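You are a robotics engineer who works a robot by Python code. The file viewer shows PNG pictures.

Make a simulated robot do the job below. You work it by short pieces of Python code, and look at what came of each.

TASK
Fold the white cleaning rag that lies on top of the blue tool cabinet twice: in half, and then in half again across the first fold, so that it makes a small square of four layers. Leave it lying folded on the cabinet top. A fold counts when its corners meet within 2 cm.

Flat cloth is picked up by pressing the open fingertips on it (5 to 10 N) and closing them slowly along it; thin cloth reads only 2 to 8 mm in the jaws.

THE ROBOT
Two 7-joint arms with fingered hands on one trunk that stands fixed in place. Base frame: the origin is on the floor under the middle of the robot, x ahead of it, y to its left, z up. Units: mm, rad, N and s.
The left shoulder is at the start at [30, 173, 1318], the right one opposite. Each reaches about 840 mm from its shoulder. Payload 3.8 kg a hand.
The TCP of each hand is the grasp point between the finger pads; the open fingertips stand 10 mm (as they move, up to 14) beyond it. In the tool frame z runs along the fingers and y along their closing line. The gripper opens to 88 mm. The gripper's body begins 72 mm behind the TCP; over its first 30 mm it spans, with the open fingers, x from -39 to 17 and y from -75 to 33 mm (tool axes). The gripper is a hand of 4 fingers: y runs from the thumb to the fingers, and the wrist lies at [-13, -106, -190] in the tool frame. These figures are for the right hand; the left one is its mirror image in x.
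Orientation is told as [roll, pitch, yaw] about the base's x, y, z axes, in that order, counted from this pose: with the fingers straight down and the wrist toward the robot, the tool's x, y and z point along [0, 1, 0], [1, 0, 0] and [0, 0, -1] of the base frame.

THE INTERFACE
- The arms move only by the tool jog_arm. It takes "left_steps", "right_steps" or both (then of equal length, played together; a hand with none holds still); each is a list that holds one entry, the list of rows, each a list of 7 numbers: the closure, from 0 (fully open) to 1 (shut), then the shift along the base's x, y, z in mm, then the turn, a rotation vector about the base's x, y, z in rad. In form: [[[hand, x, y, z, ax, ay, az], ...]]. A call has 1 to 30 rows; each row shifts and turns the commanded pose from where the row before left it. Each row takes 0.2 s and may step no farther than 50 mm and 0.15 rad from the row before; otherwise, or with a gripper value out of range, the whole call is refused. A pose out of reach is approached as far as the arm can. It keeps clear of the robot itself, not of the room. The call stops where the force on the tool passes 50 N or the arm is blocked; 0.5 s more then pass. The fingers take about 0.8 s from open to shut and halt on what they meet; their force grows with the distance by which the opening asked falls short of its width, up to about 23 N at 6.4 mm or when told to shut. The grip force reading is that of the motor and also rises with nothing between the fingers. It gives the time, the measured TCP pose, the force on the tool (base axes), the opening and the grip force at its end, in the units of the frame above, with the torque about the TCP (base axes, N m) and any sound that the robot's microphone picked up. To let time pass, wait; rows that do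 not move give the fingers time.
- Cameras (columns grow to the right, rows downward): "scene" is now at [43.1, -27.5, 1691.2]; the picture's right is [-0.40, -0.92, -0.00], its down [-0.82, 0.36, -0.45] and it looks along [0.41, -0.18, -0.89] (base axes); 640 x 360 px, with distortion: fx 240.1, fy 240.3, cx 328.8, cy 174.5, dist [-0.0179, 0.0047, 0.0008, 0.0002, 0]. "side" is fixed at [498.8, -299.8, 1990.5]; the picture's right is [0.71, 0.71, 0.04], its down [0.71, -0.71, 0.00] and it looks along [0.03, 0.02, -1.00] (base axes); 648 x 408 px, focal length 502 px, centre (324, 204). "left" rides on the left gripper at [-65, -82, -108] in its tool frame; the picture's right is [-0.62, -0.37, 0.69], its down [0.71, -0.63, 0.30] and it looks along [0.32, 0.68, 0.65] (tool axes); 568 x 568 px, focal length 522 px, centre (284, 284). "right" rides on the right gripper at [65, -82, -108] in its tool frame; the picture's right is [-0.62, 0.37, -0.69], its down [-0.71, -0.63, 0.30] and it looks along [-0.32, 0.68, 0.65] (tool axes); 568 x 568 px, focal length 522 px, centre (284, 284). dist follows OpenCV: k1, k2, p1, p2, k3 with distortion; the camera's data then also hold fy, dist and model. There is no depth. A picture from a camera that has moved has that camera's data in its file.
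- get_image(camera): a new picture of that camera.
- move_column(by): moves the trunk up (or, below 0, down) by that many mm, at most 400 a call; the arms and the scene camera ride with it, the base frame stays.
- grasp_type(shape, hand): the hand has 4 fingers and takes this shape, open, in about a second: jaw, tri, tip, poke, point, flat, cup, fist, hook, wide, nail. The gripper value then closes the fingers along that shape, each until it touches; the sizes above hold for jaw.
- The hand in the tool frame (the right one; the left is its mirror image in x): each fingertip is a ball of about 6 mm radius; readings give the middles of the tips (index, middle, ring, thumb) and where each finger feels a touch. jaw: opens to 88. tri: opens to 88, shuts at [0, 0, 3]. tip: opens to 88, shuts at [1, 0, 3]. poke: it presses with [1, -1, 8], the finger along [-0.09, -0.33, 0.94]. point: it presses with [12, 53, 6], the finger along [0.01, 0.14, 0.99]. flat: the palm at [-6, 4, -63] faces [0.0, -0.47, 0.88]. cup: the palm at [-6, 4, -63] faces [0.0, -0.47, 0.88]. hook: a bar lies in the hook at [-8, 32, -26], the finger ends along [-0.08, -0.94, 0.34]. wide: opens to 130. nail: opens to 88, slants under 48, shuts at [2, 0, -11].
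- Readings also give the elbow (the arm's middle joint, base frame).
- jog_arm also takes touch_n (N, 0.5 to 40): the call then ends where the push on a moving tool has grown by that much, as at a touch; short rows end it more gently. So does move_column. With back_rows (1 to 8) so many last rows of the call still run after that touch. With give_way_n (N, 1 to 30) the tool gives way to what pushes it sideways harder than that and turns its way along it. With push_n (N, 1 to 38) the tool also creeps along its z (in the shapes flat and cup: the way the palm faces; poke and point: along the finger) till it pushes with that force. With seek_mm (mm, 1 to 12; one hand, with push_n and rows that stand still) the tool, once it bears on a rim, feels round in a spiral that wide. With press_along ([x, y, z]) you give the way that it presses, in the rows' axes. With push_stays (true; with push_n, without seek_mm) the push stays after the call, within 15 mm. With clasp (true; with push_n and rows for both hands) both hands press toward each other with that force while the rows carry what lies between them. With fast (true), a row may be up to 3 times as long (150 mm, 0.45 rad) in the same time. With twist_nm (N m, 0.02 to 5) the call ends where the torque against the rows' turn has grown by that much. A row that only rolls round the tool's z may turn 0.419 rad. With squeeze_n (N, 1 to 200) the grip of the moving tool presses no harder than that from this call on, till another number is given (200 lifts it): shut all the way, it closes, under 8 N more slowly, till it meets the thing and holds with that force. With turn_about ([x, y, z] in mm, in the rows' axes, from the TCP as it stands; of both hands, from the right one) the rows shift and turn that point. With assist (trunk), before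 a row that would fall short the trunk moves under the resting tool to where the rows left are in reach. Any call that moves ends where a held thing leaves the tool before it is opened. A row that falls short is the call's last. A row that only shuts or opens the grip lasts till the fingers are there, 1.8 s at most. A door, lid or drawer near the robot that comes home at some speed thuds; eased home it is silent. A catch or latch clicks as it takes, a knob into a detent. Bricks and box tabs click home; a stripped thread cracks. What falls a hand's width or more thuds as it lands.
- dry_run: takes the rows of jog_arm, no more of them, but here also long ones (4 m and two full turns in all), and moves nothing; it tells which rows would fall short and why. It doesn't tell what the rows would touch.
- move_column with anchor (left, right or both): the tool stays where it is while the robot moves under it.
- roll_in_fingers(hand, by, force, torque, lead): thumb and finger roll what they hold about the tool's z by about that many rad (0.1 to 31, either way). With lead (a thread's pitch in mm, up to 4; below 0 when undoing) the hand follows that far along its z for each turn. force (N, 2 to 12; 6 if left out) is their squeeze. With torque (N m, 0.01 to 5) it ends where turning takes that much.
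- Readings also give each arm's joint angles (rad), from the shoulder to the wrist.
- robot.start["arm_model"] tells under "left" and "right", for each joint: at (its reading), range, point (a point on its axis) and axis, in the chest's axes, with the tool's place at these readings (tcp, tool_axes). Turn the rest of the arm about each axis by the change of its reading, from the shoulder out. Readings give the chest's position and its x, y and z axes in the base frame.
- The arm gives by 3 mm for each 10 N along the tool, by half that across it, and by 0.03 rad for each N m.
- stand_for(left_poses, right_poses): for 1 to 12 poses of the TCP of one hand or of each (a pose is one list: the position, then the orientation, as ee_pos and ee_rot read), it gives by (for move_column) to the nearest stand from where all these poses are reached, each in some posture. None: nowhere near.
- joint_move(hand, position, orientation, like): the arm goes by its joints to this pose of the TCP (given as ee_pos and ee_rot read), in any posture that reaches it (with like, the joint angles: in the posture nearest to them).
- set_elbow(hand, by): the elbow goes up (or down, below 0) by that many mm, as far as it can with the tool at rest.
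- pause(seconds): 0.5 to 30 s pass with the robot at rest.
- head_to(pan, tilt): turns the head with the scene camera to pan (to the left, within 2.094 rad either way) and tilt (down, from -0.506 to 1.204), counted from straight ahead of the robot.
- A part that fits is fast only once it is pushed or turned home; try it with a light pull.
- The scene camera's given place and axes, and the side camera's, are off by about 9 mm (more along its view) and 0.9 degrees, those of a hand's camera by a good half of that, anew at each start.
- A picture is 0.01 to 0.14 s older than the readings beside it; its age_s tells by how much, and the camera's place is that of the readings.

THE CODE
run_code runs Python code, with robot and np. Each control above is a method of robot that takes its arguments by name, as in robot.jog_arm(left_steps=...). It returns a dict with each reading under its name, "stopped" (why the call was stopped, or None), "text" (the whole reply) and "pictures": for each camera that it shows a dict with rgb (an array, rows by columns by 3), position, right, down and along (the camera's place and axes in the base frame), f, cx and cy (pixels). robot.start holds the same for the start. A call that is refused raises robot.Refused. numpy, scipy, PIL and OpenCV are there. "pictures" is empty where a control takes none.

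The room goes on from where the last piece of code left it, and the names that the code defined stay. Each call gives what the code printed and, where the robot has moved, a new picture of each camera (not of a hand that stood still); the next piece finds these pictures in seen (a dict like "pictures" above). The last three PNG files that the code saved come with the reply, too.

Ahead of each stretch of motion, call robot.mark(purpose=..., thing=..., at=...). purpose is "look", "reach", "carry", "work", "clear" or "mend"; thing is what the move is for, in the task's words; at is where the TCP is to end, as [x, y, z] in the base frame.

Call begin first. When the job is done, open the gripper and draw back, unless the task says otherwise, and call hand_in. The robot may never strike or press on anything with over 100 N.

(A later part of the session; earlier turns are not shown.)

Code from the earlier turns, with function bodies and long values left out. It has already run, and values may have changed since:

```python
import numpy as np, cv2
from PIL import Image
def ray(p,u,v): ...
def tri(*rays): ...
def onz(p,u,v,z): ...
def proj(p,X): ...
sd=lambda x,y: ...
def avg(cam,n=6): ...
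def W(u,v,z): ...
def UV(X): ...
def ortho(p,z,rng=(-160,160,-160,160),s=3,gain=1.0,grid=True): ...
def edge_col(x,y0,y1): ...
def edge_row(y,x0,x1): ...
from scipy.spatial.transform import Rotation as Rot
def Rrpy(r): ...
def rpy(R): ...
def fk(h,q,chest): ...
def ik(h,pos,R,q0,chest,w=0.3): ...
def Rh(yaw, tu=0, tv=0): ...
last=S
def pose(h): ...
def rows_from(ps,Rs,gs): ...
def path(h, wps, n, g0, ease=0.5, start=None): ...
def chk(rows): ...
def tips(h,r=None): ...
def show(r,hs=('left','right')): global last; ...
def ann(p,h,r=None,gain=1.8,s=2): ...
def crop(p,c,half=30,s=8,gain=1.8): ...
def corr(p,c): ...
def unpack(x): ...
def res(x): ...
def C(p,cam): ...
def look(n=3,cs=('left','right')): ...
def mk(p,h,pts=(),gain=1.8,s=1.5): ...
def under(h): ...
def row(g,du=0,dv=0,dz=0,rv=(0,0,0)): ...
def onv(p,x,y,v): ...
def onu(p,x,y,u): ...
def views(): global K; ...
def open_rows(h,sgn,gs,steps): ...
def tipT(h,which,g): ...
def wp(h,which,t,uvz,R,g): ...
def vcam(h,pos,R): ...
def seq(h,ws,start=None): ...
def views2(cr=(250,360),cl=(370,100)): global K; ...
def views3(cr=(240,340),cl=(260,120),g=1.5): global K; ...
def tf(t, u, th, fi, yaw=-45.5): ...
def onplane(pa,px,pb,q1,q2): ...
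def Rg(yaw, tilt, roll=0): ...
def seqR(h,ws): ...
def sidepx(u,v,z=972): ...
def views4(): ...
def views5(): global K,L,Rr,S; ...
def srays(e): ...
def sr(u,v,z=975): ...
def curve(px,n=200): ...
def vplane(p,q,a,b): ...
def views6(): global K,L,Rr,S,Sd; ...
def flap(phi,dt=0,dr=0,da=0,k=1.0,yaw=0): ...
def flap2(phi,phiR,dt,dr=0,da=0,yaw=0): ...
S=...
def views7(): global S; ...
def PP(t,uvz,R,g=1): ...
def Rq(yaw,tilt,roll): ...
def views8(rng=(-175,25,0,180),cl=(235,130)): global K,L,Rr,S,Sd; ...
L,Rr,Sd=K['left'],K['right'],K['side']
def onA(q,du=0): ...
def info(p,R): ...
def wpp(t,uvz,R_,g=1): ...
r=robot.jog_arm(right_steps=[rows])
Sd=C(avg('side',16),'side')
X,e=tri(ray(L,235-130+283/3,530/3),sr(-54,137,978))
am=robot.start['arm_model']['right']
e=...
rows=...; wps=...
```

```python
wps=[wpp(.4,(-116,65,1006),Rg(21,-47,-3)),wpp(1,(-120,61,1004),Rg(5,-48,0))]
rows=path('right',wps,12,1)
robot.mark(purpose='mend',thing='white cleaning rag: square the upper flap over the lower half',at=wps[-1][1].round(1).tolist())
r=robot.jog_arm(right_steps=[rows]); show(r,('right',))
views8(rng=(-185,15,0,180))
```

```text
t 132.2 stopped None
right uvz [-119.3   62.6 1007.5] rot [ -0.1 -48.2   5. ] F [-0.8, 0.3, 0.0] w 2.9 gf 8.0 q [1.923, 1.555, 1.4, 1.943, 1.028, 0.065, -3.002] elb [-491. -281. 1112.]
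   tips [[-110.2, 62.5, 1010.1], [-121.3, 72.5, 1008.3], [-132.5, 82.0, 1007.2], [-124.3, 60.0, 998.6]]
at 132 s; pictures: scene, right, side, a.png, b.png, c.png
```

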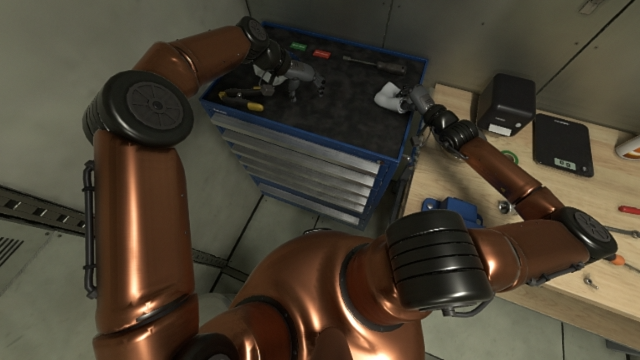

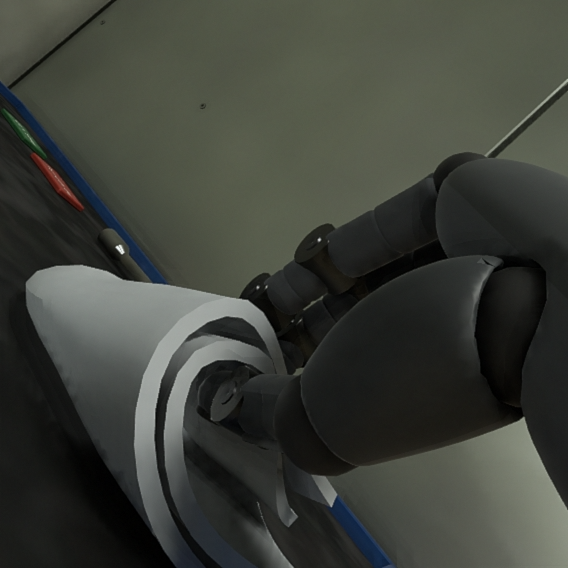

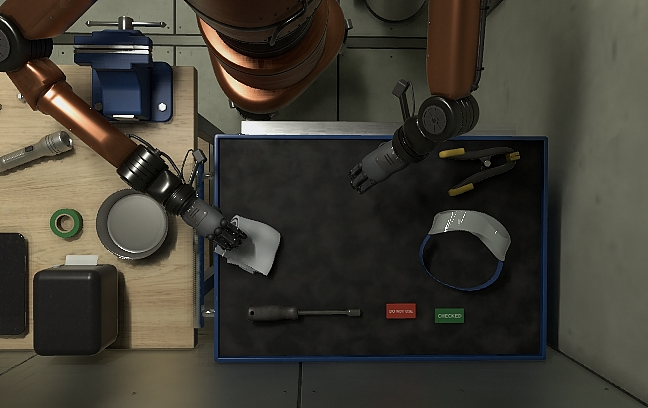

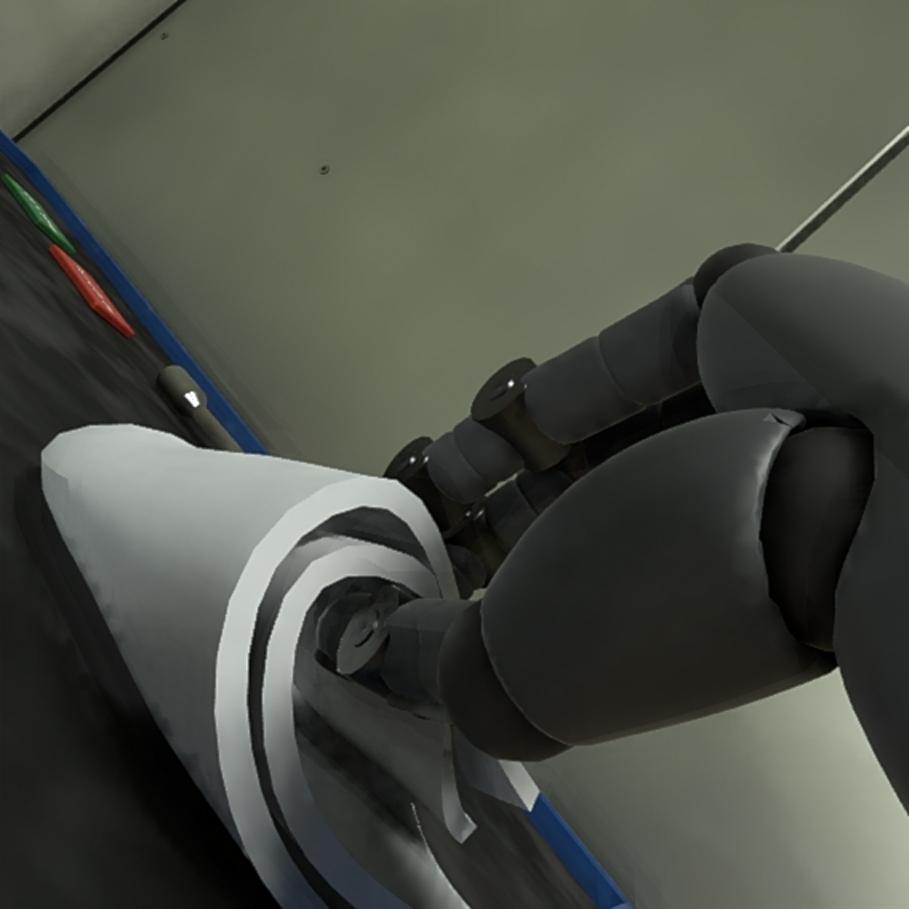

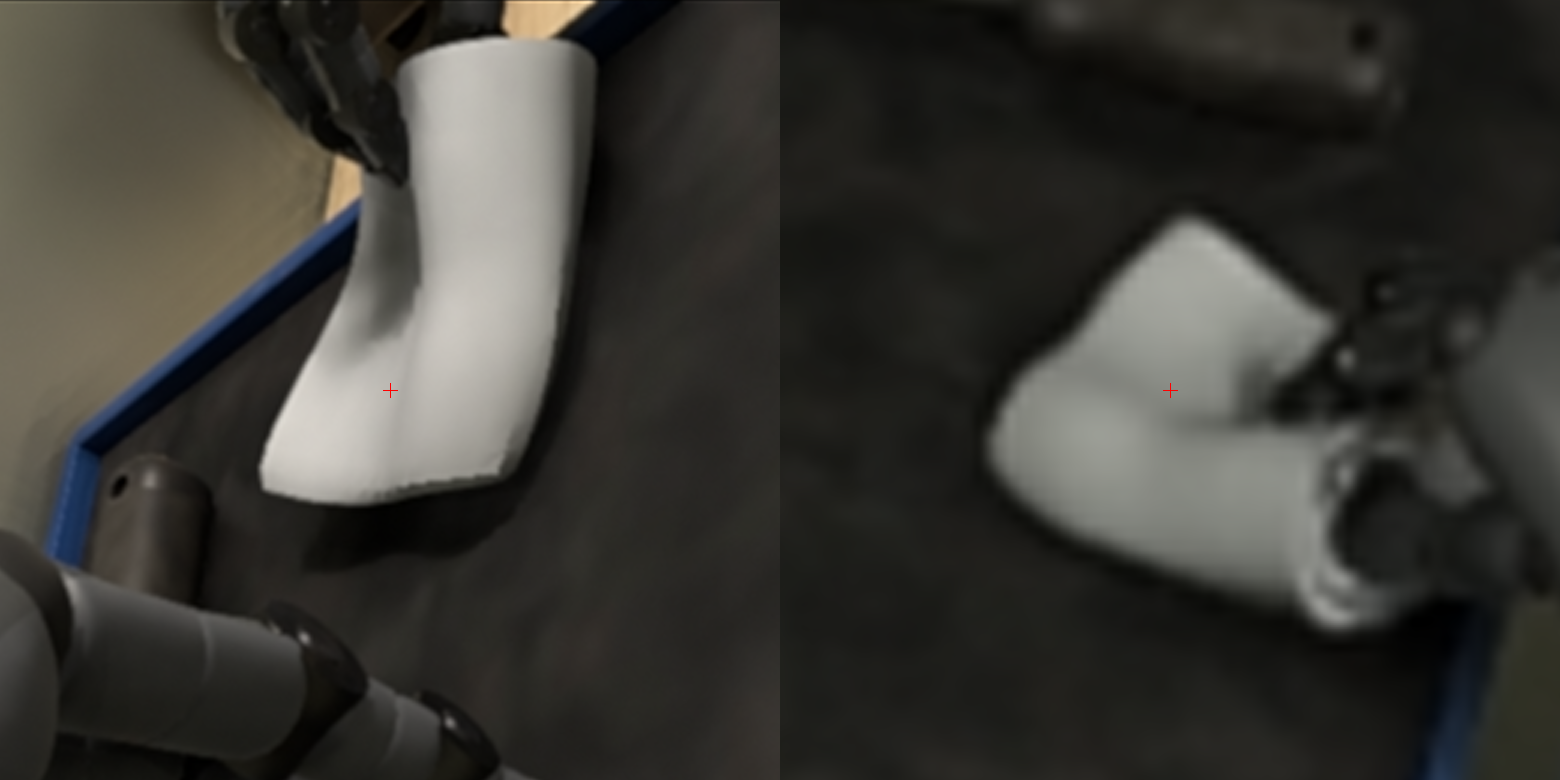

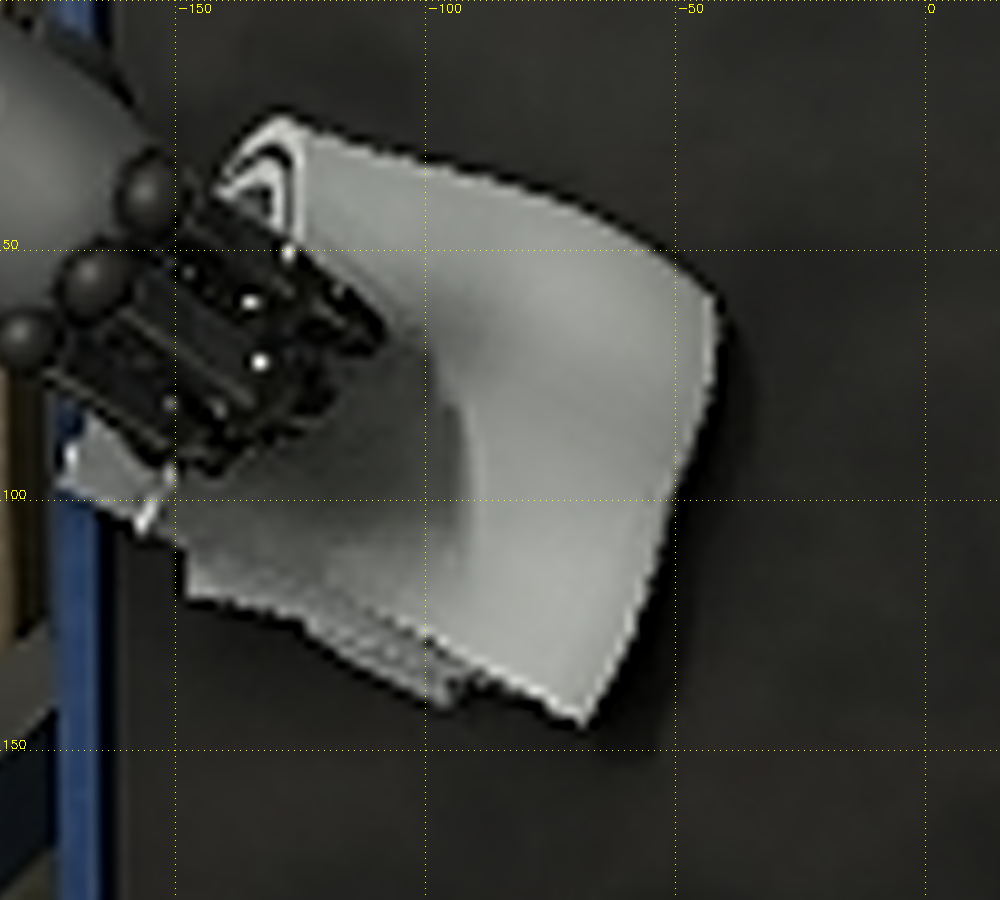

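```python
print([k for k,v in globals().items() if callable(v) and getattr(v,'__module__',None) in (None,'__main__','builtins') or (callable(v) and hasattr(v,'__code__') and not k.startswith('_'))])
Image.fromarray(np.hstack([crop(Sd,(120,80),65,6,1.2),crop(S,(450,215),39,10,1.5)])).save('a.png')
def fkall(h,q,ch=None):
    m=robot.start['arm_model'][h]; T=np.eye(4); pts=[]
    for i in range(7):
        a=np.array(m['axis'][i]); p=np.array(m['point'][i])
        pts.append((T@np.r_[p,1])[:3])
        Ri=Rot.from_rotvec(a/np.linalg.norm(a)*(q[i]-m['at'][i])).as_matrix()
        Ti=np.eye(4); Ti[:3,:3]=Ri; Ti[:3,3]=p-Ri@p; T=T@Ti
    tcp=(T@np.r_[m['tcp'],1])[:3]; Rt=T[:3,:3]@np.array(m['tool_axes']).T
    return pts,tcp,Rt
print(last['chest position'],last['chest axes'])
pts,tcp,Rt=fkall('right',last['right_joint angles']); print(np.round(pts),tcp.round(1),last['right_ee_pos'],last['right_elbow'])
```

```text
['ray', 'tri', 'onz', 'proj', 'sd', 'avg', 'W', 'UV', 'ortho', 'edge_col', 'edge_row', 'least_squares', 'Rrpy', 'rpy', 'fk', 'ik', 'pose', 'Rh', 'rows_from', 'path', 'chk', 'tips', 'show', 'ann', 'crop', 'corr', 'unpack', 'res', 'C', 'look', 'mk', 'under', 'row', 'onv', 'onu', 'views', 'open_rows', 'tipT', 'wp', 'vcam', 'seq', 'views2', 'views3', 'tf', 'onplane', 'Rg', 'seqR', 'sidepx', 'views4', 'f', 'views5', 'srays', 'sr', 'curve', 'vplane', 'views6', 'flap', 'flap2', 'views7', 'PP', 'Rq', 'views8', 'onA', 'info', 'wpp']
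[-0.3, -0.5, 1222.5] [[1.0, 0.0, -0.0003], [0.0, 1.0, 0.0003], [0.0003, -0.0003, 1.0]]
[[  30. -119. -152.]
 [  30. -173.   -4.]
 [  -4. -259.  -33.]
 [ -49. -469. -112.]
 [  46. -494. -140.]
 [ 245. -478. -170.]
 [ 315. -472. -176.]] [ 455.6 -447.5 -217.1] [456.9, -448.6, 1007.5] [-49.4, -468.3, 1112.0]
at 132 s; pictures: a.png
```

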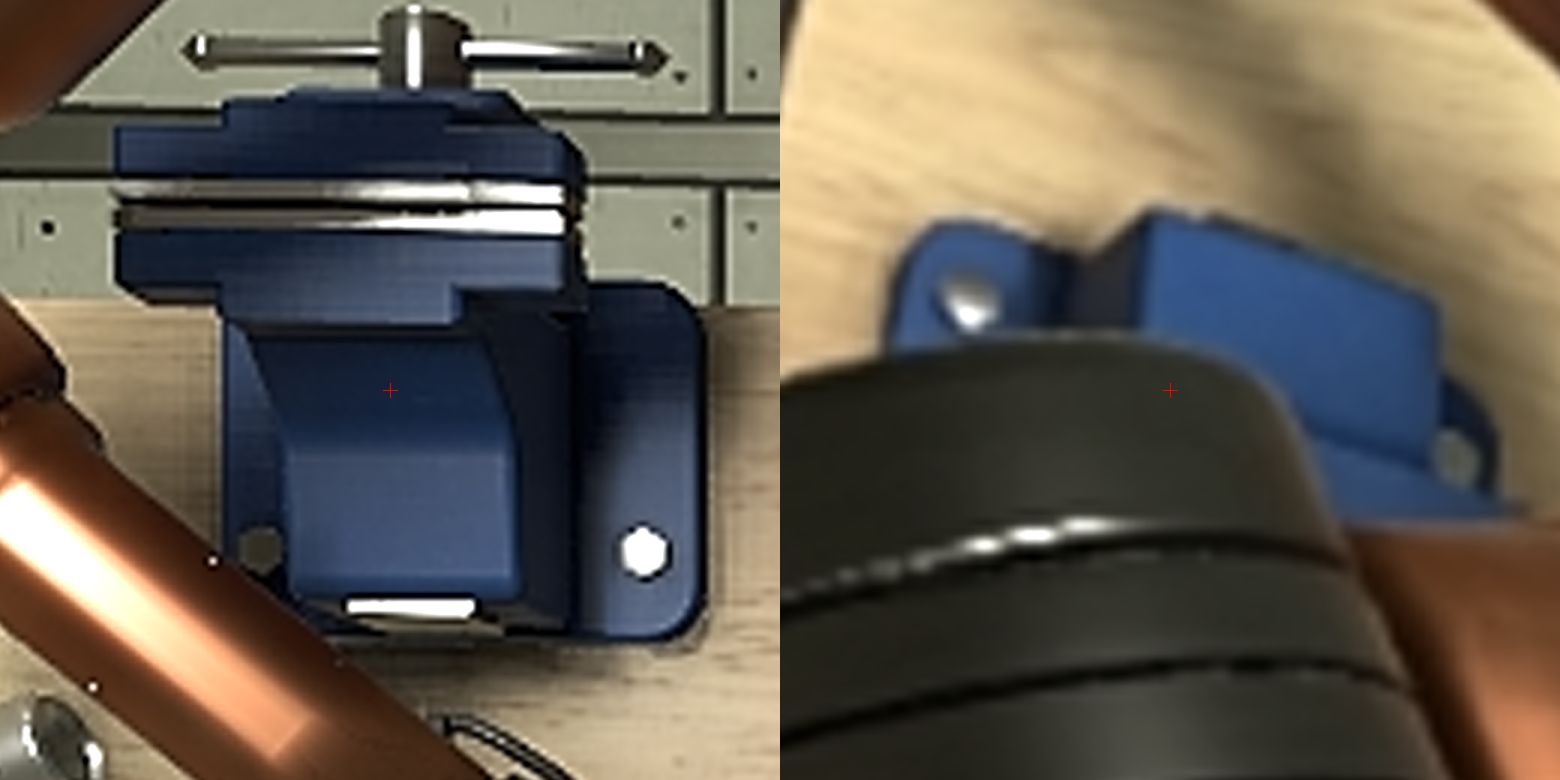

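```python
def sp(x,y): return (55+x/6,15+y/6)
def cp(x,y): return (411+(x-780)/10,176+y/10)
for nm,a,b in (('anvil+u',(516,585),(1152,220)),('anvil-u',(295,585),(1435,310)),('bolt',(643,550),(970,298))):
    X,e=tri(ray(Sd,*sp(*a)),ray(S,*cp(*b))); print(nm,UV(X).round(0),e)
for z in (1000,1040,1080):
    print(z,UV(onz(Sd,*sp(118,210),z)).round(0),UV(onz(Sd,*sp(562,210),z)).round(0))
```

```text
anvil+u [-330. -182.  965.] [5.3, 5.3]
anvil-u [-404. -181.  967.] [6.9, 6.9]
bolt [-300. -202.  921.] [4.8, 4.8]
1000 [-440. -294. 1000.] [-298. -297. 1000.]
1040 [-422. -283. 1040.] [-286. -285. 1040.]
1080 [-403. -271. 1080.] [-273. -274. 1080.]
at 132 s; pictures: none, as the robot has not moved
```

```python
wps=[wpp(.5,(-103,54,1007),Rg(18,-45,0)),wpp(1,(-88,34,1008),Rg(22,-43,0))]
rows=path('right',wps,10,1)
d=robot.dry_run(right_steps=[rows]); print(chk(rows),info(wps[-1][1],wps[-1][2]),d['text'][:60])
robot.mark(purpose='mend',thing='white cleaning rag: slide it off the rim into reach of both hands',at=wps[-1][1].round(1).tolist())
r=robot.jog_arm(right_steps=[rows]); show(r,('right',))
views8(rng=(-175,25,-30,150),cl=(270,140))
```

```text
(np.float64(5.8), np.float64(0.06)) ('wrist', [-283.0, -35.0, 1078.0], 'cam', [-185.0, -78.0, 1035.0], 'thenar', [-159.0, 3.0, 1022.0]) every row is in reach
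right fingertips at the last pose, as 
t 134.4 stopped None
right uvz [ -88.2   31.7 1012.3] rot [  0.1 -42.7  22.1] F [-0.4, 0.5, 0.9] w 2.9 gf 8.5 q [1.742, 1.154, 1.117, 1.874, 0.859, 0.396, -2.597] elb [-472. -219. 1223.]
   tips [[-80.8, 28.4, 1013.1], [-87.1, 41.9, 1012.6], [-95.5, 53.2, 1012.6], [-94.5, 30.4, 1004.0]]
at 134 s; pictures: scene, right, side, a.png, b.png, c.png
```

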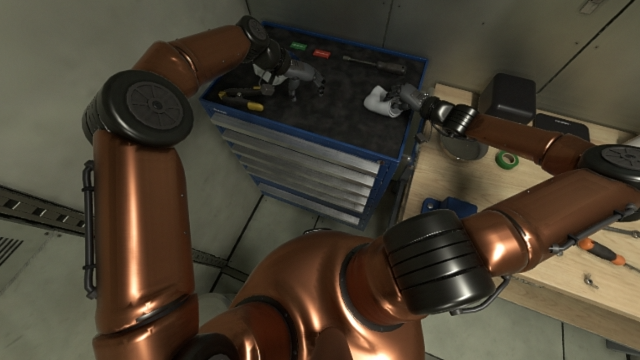

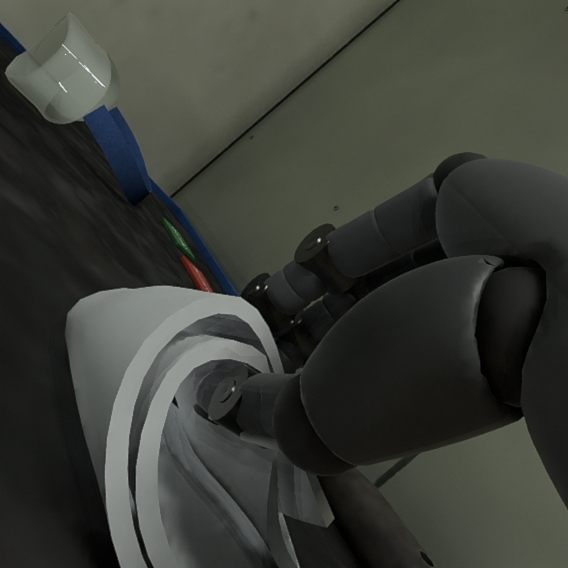

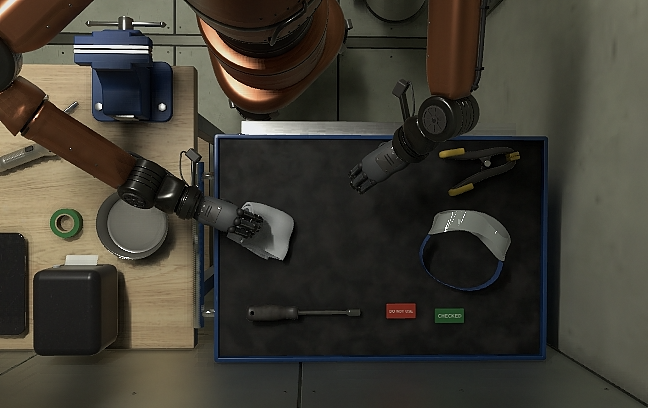

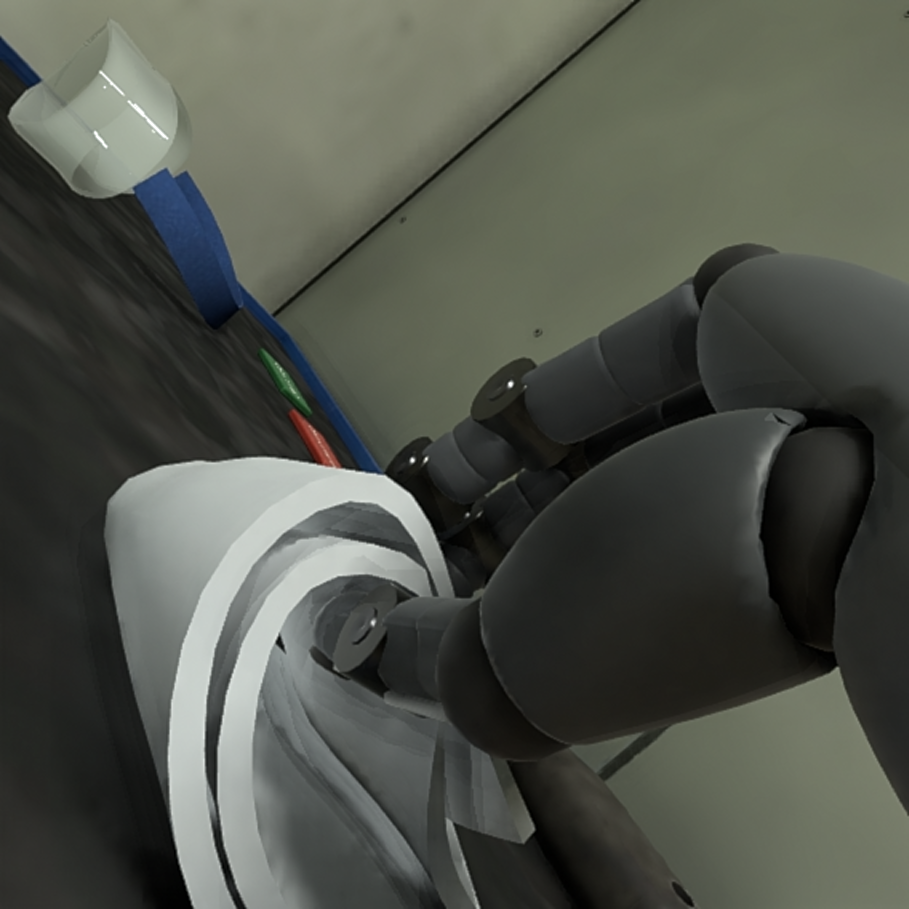

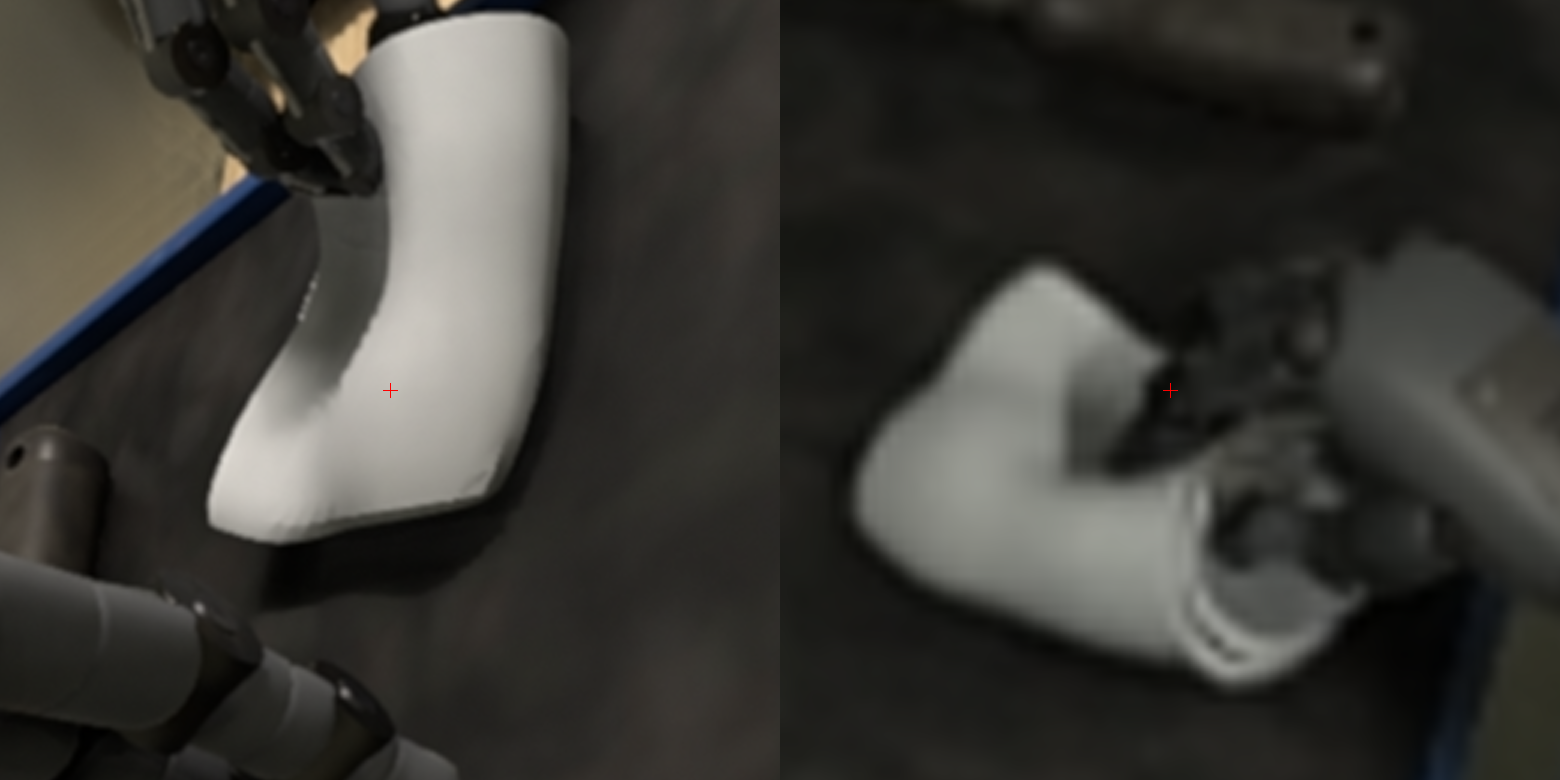

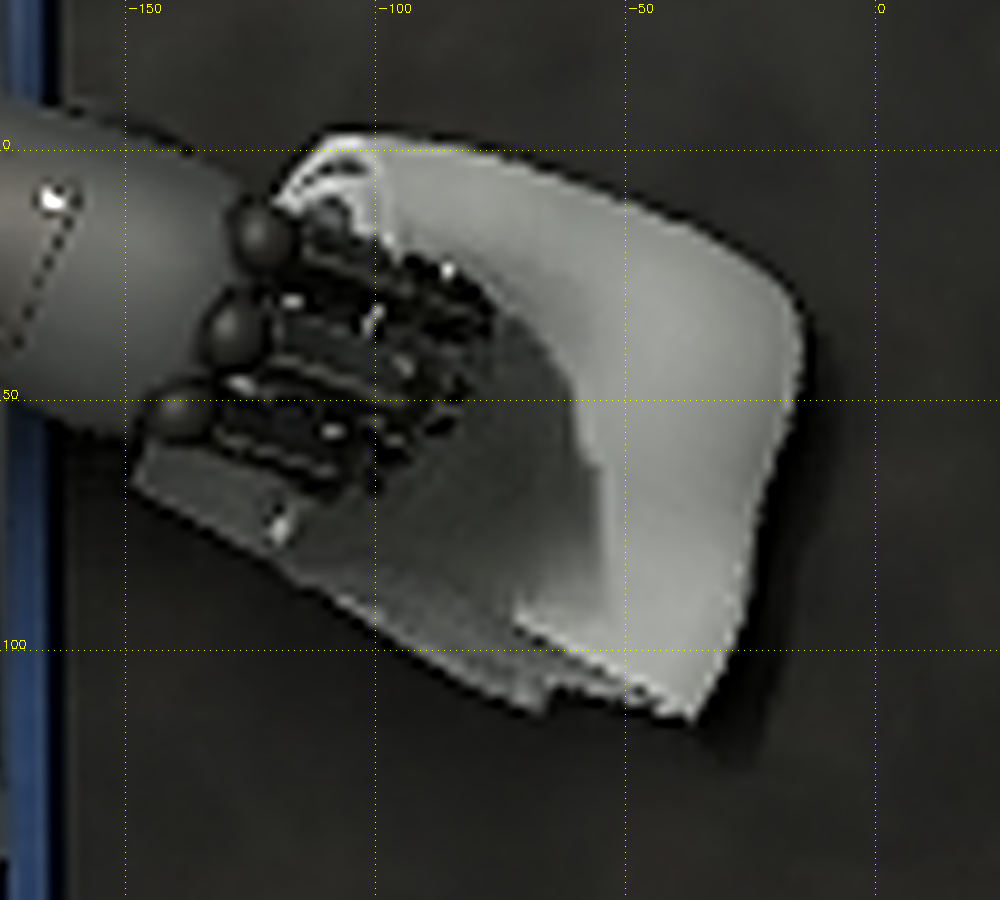

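```python
R1=Rg(21,-44,0)
wps=[wp('right','thumb',.25,(-95.5,30,999),R1,.86),wp('right','thumb',.62,(-107,27,990.5),R1,.7),wp('right','thumb',1,(-117,24,985),R1,.62)]
rows=path('right',wps,9,1,ease=.3)
d=robot.dry_run(right_steps=[rows]); print(chk(rows),info(wps[-1][1],wps[-1][2]),d['text'][:60])
print(np.round(rows,2)[:,:4])
robot.mark(purpose='mend',thing='white cleaning rag: let the flap go and bring the thumb over the lower half',at=wps[-1][1].round(1).tolist())
r=robot.jog_arm(right_steps=[rows]); show(r,('right',))
views8(rng=(-175,25,-30,150),cl=(270,140))
```

```text
(np.float64(3.2), np.float64(0.013)) ('wrist', [-299.0, -43.0, 1066.0], 'cam', [-199.0, -84.0, 1023.0], 'thenar', [-174.0, -2.0, 1011.0]) every row is in reach
right fingertips at the last pose, as 
[[ 0.95  0.1  -0.38 -0.92]
 [ 0.89  0.04 -0.63 -1.09]
 [ 0.83 -0.23 -0.92 -1.23]
 [ 0.78 -1.72 -1.41 -1.33]
 [ 0.72 -2.47 -1.6  -1.31]
 [ 0.68 -2.13 -1.4  -1.16]
 [ 0.66 -2.03 -1.25 -1.01]
 [ 0.64 -1.9  -1.09 -0.83]
 [ 0.62 -1.66 -0.9  -0.65]]
t 136.5 stopped None
right uvz [-103.3   31.6 1001.4] rot [  0.1 -44.5  21.1] F [-0.7, -0.5, 0.5] w 33.0 gf 0.1 q [1.778, 1.185, 1.108, 1.859, 0.836, 0.443, -2.611] elb [-476. -228. 1212.]
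   tips [[-85.0, 34.6, 1015.8], [-89.6, 47.2, 1015.3], [-97.3, 59.2, 1017.7], [-116.9, 26.2, 983.3]]
at 137 s; pictures: scene, right, side, a.png, b.png, c.png
```

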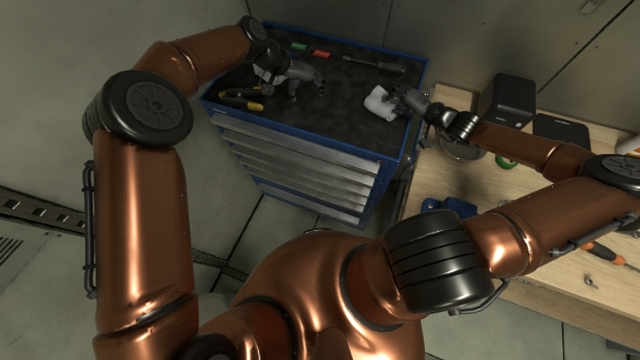

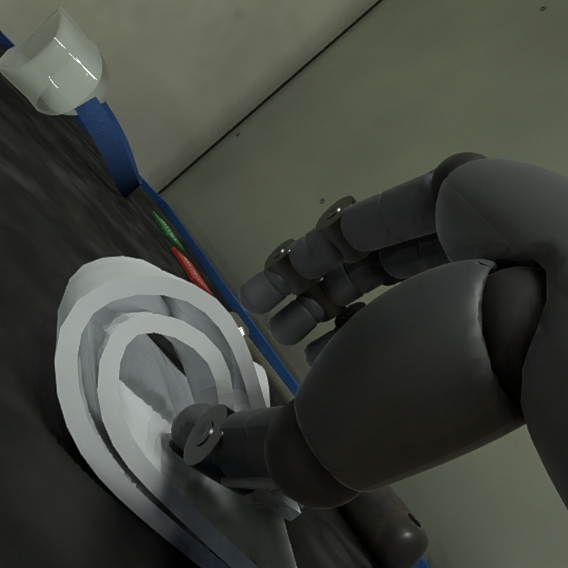

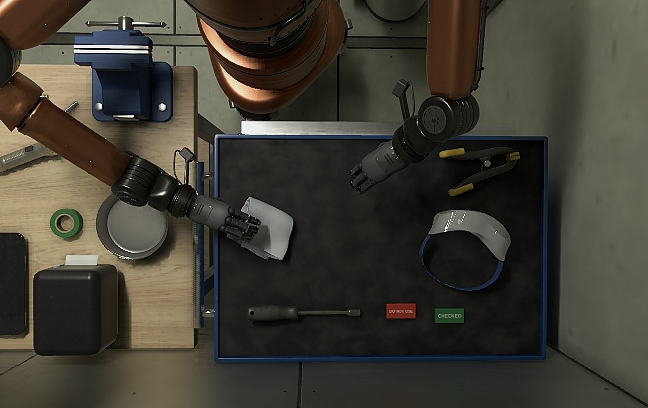

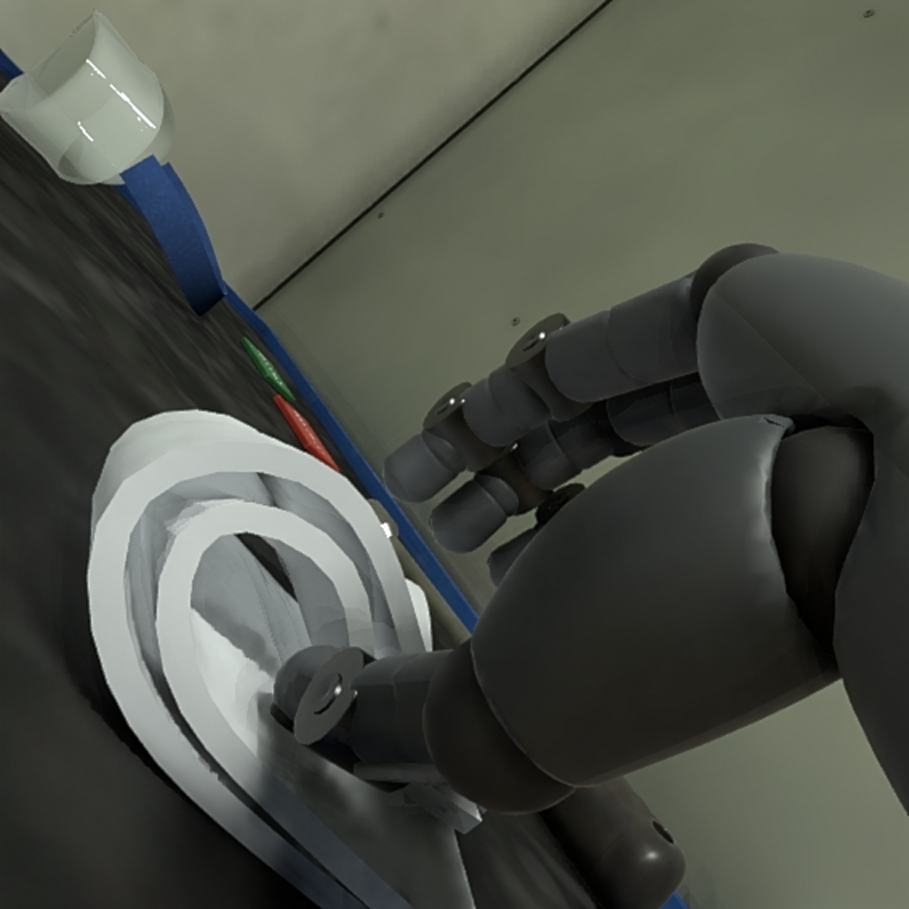

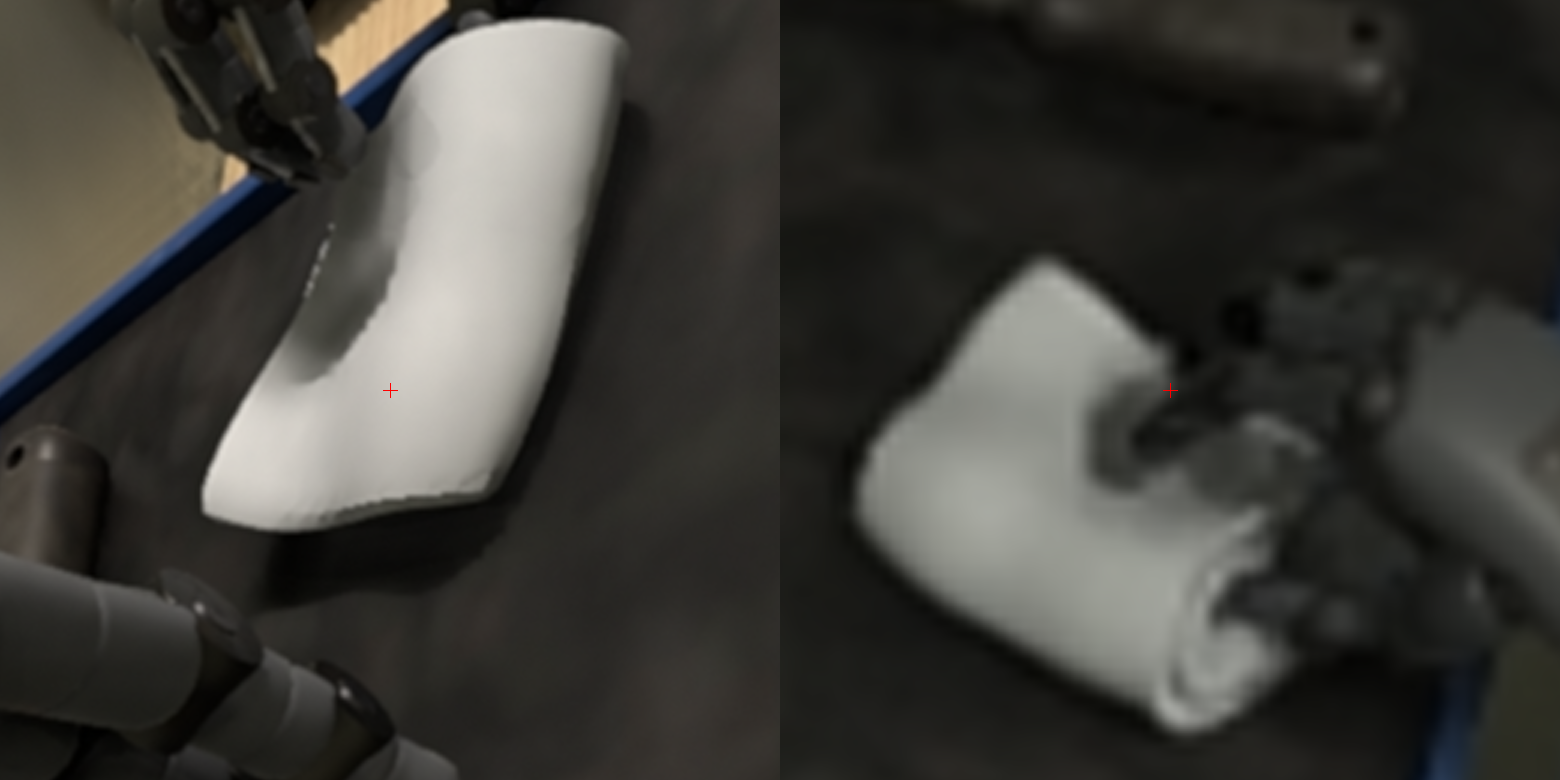

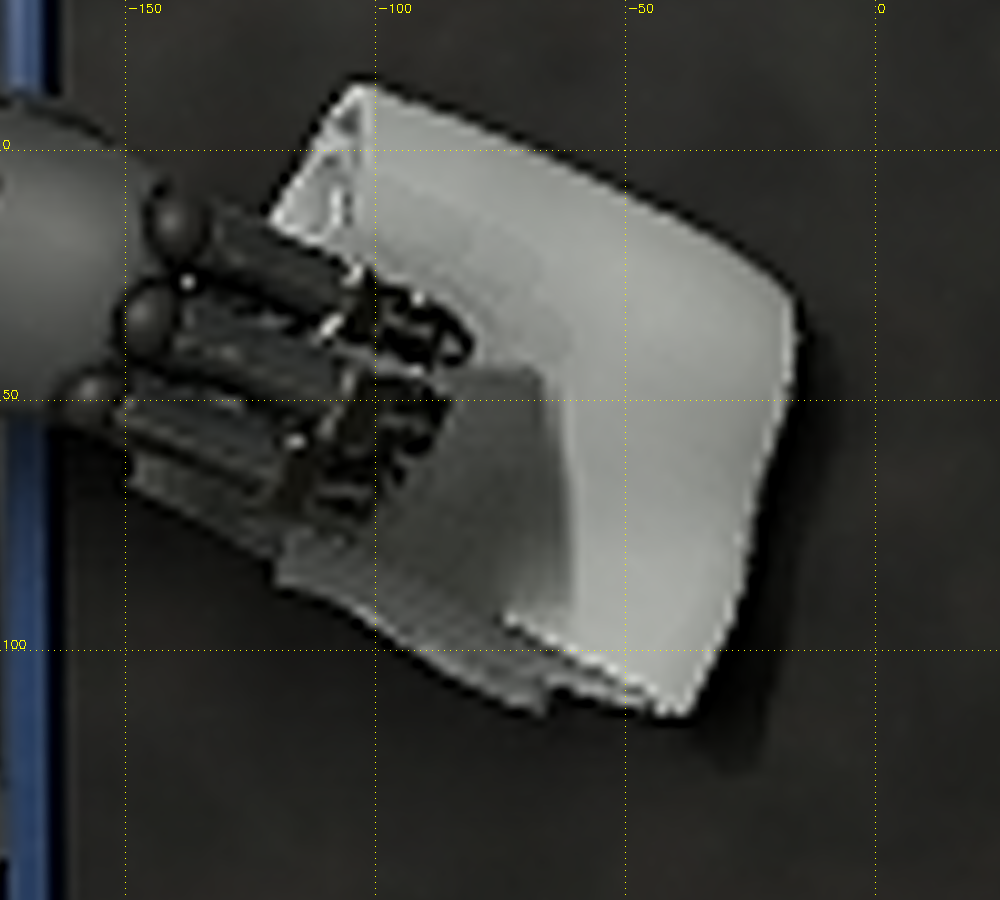

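```python
robot.mark(purpose='mend',thing='white cleaning rag: hold the lower half down with the thumb',at=(pose('right')[0]+[0,0,-6]).round(1).tolist())
r=robot.jog_arm(right_steps=[[row(.62,0,0,-1.0)]*9],touch_n=2.0); show(r,('right',)); print(r['text'][:200])
robot.mark(purpose='reach',thing='white cleaning rag: folded edge of the upper flap',at=pose('left')[0].round(1).tolist())
r=robot.grasp_type(shape='point',hand='left'); show(r); print(r['left_fingertips'])
views8(rng=(-175,25,-30,150),cl=(270,140))
```

```text
t 139.1 stopped stopped in row 9 (right hand): the force on the tool changed by as much as was asked; the commanded pose now lies on the row's line, as far along as the tool got
right uvz [-103.3   30.8  997.4] rot [  0.1 -44.5  21.1] F [-0.3, 0.1, 2.5] w 32.5 gf 0.0 q [1.777, 1.197, 1.101, 1.85, 0.827, 0.445, -2.615] elb [-476. -230. 1210.]
   tips [[-85.0, 33.7, 1011.8], [-89.6, 46.4, 1011.3], [-97.3, 58.3, 1013.7], [-116.3, 25.1, 979.8]]
time: 139.1
left_ee_pos: [537.0, -175.5, 1060.4]
left_ee_rot: [0.041, -0.035, -1.711]
left_ft_force: [-0.4, 0.9, -0.2]
left_wrist_torque: [0.0, 0.02, -0.01]
left_grip_width: 63.3
left_grasp_force: 0.1
t 140.7 stopped None
left uvz [ 130.5  -74.  1060.2] rot [  2.3  -2.1 -98. ] F [-1.0, 0.2, -0.1] w 0.1 gf 0.2 q [-0.283, 1.216, 0.297, 0.984, 0.063, 0.883, -1.374] elb [ 182. -422. 1326.]
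   tips [[80.1, -50.6, 1062.1], [139.8, -74.1, 1106.3], [149.1, -65.5, 1111.1], [98.0, -72.5, 1083.4]]
right uvz [-103.3   30.6  997.5] rot [  0.1 -44.5  21.1] F [0.4, 0.0, 0.5] w 33.5 gf 0.0 q [1.777, 1.197, 1.101, 1.852, 0.827, 0.445, -2.615] elb [-476. -230. 1210.]
   tips [[-85.0, 33.6, 1011.9], [-89.6, 46.2, 1011.4], [-97.3, 58.2, 1013.8], [-116.3, 24.9, 979.9]]
[[-11.6, 54.3, -0.4], [7.5, -5.8, -46.1], [20.1, -7.9, -50.4], [-17.4, 27.6, -23.0]]
at 141 s; pictures: scene, right, left, side, a.png, b.png, c.png
```

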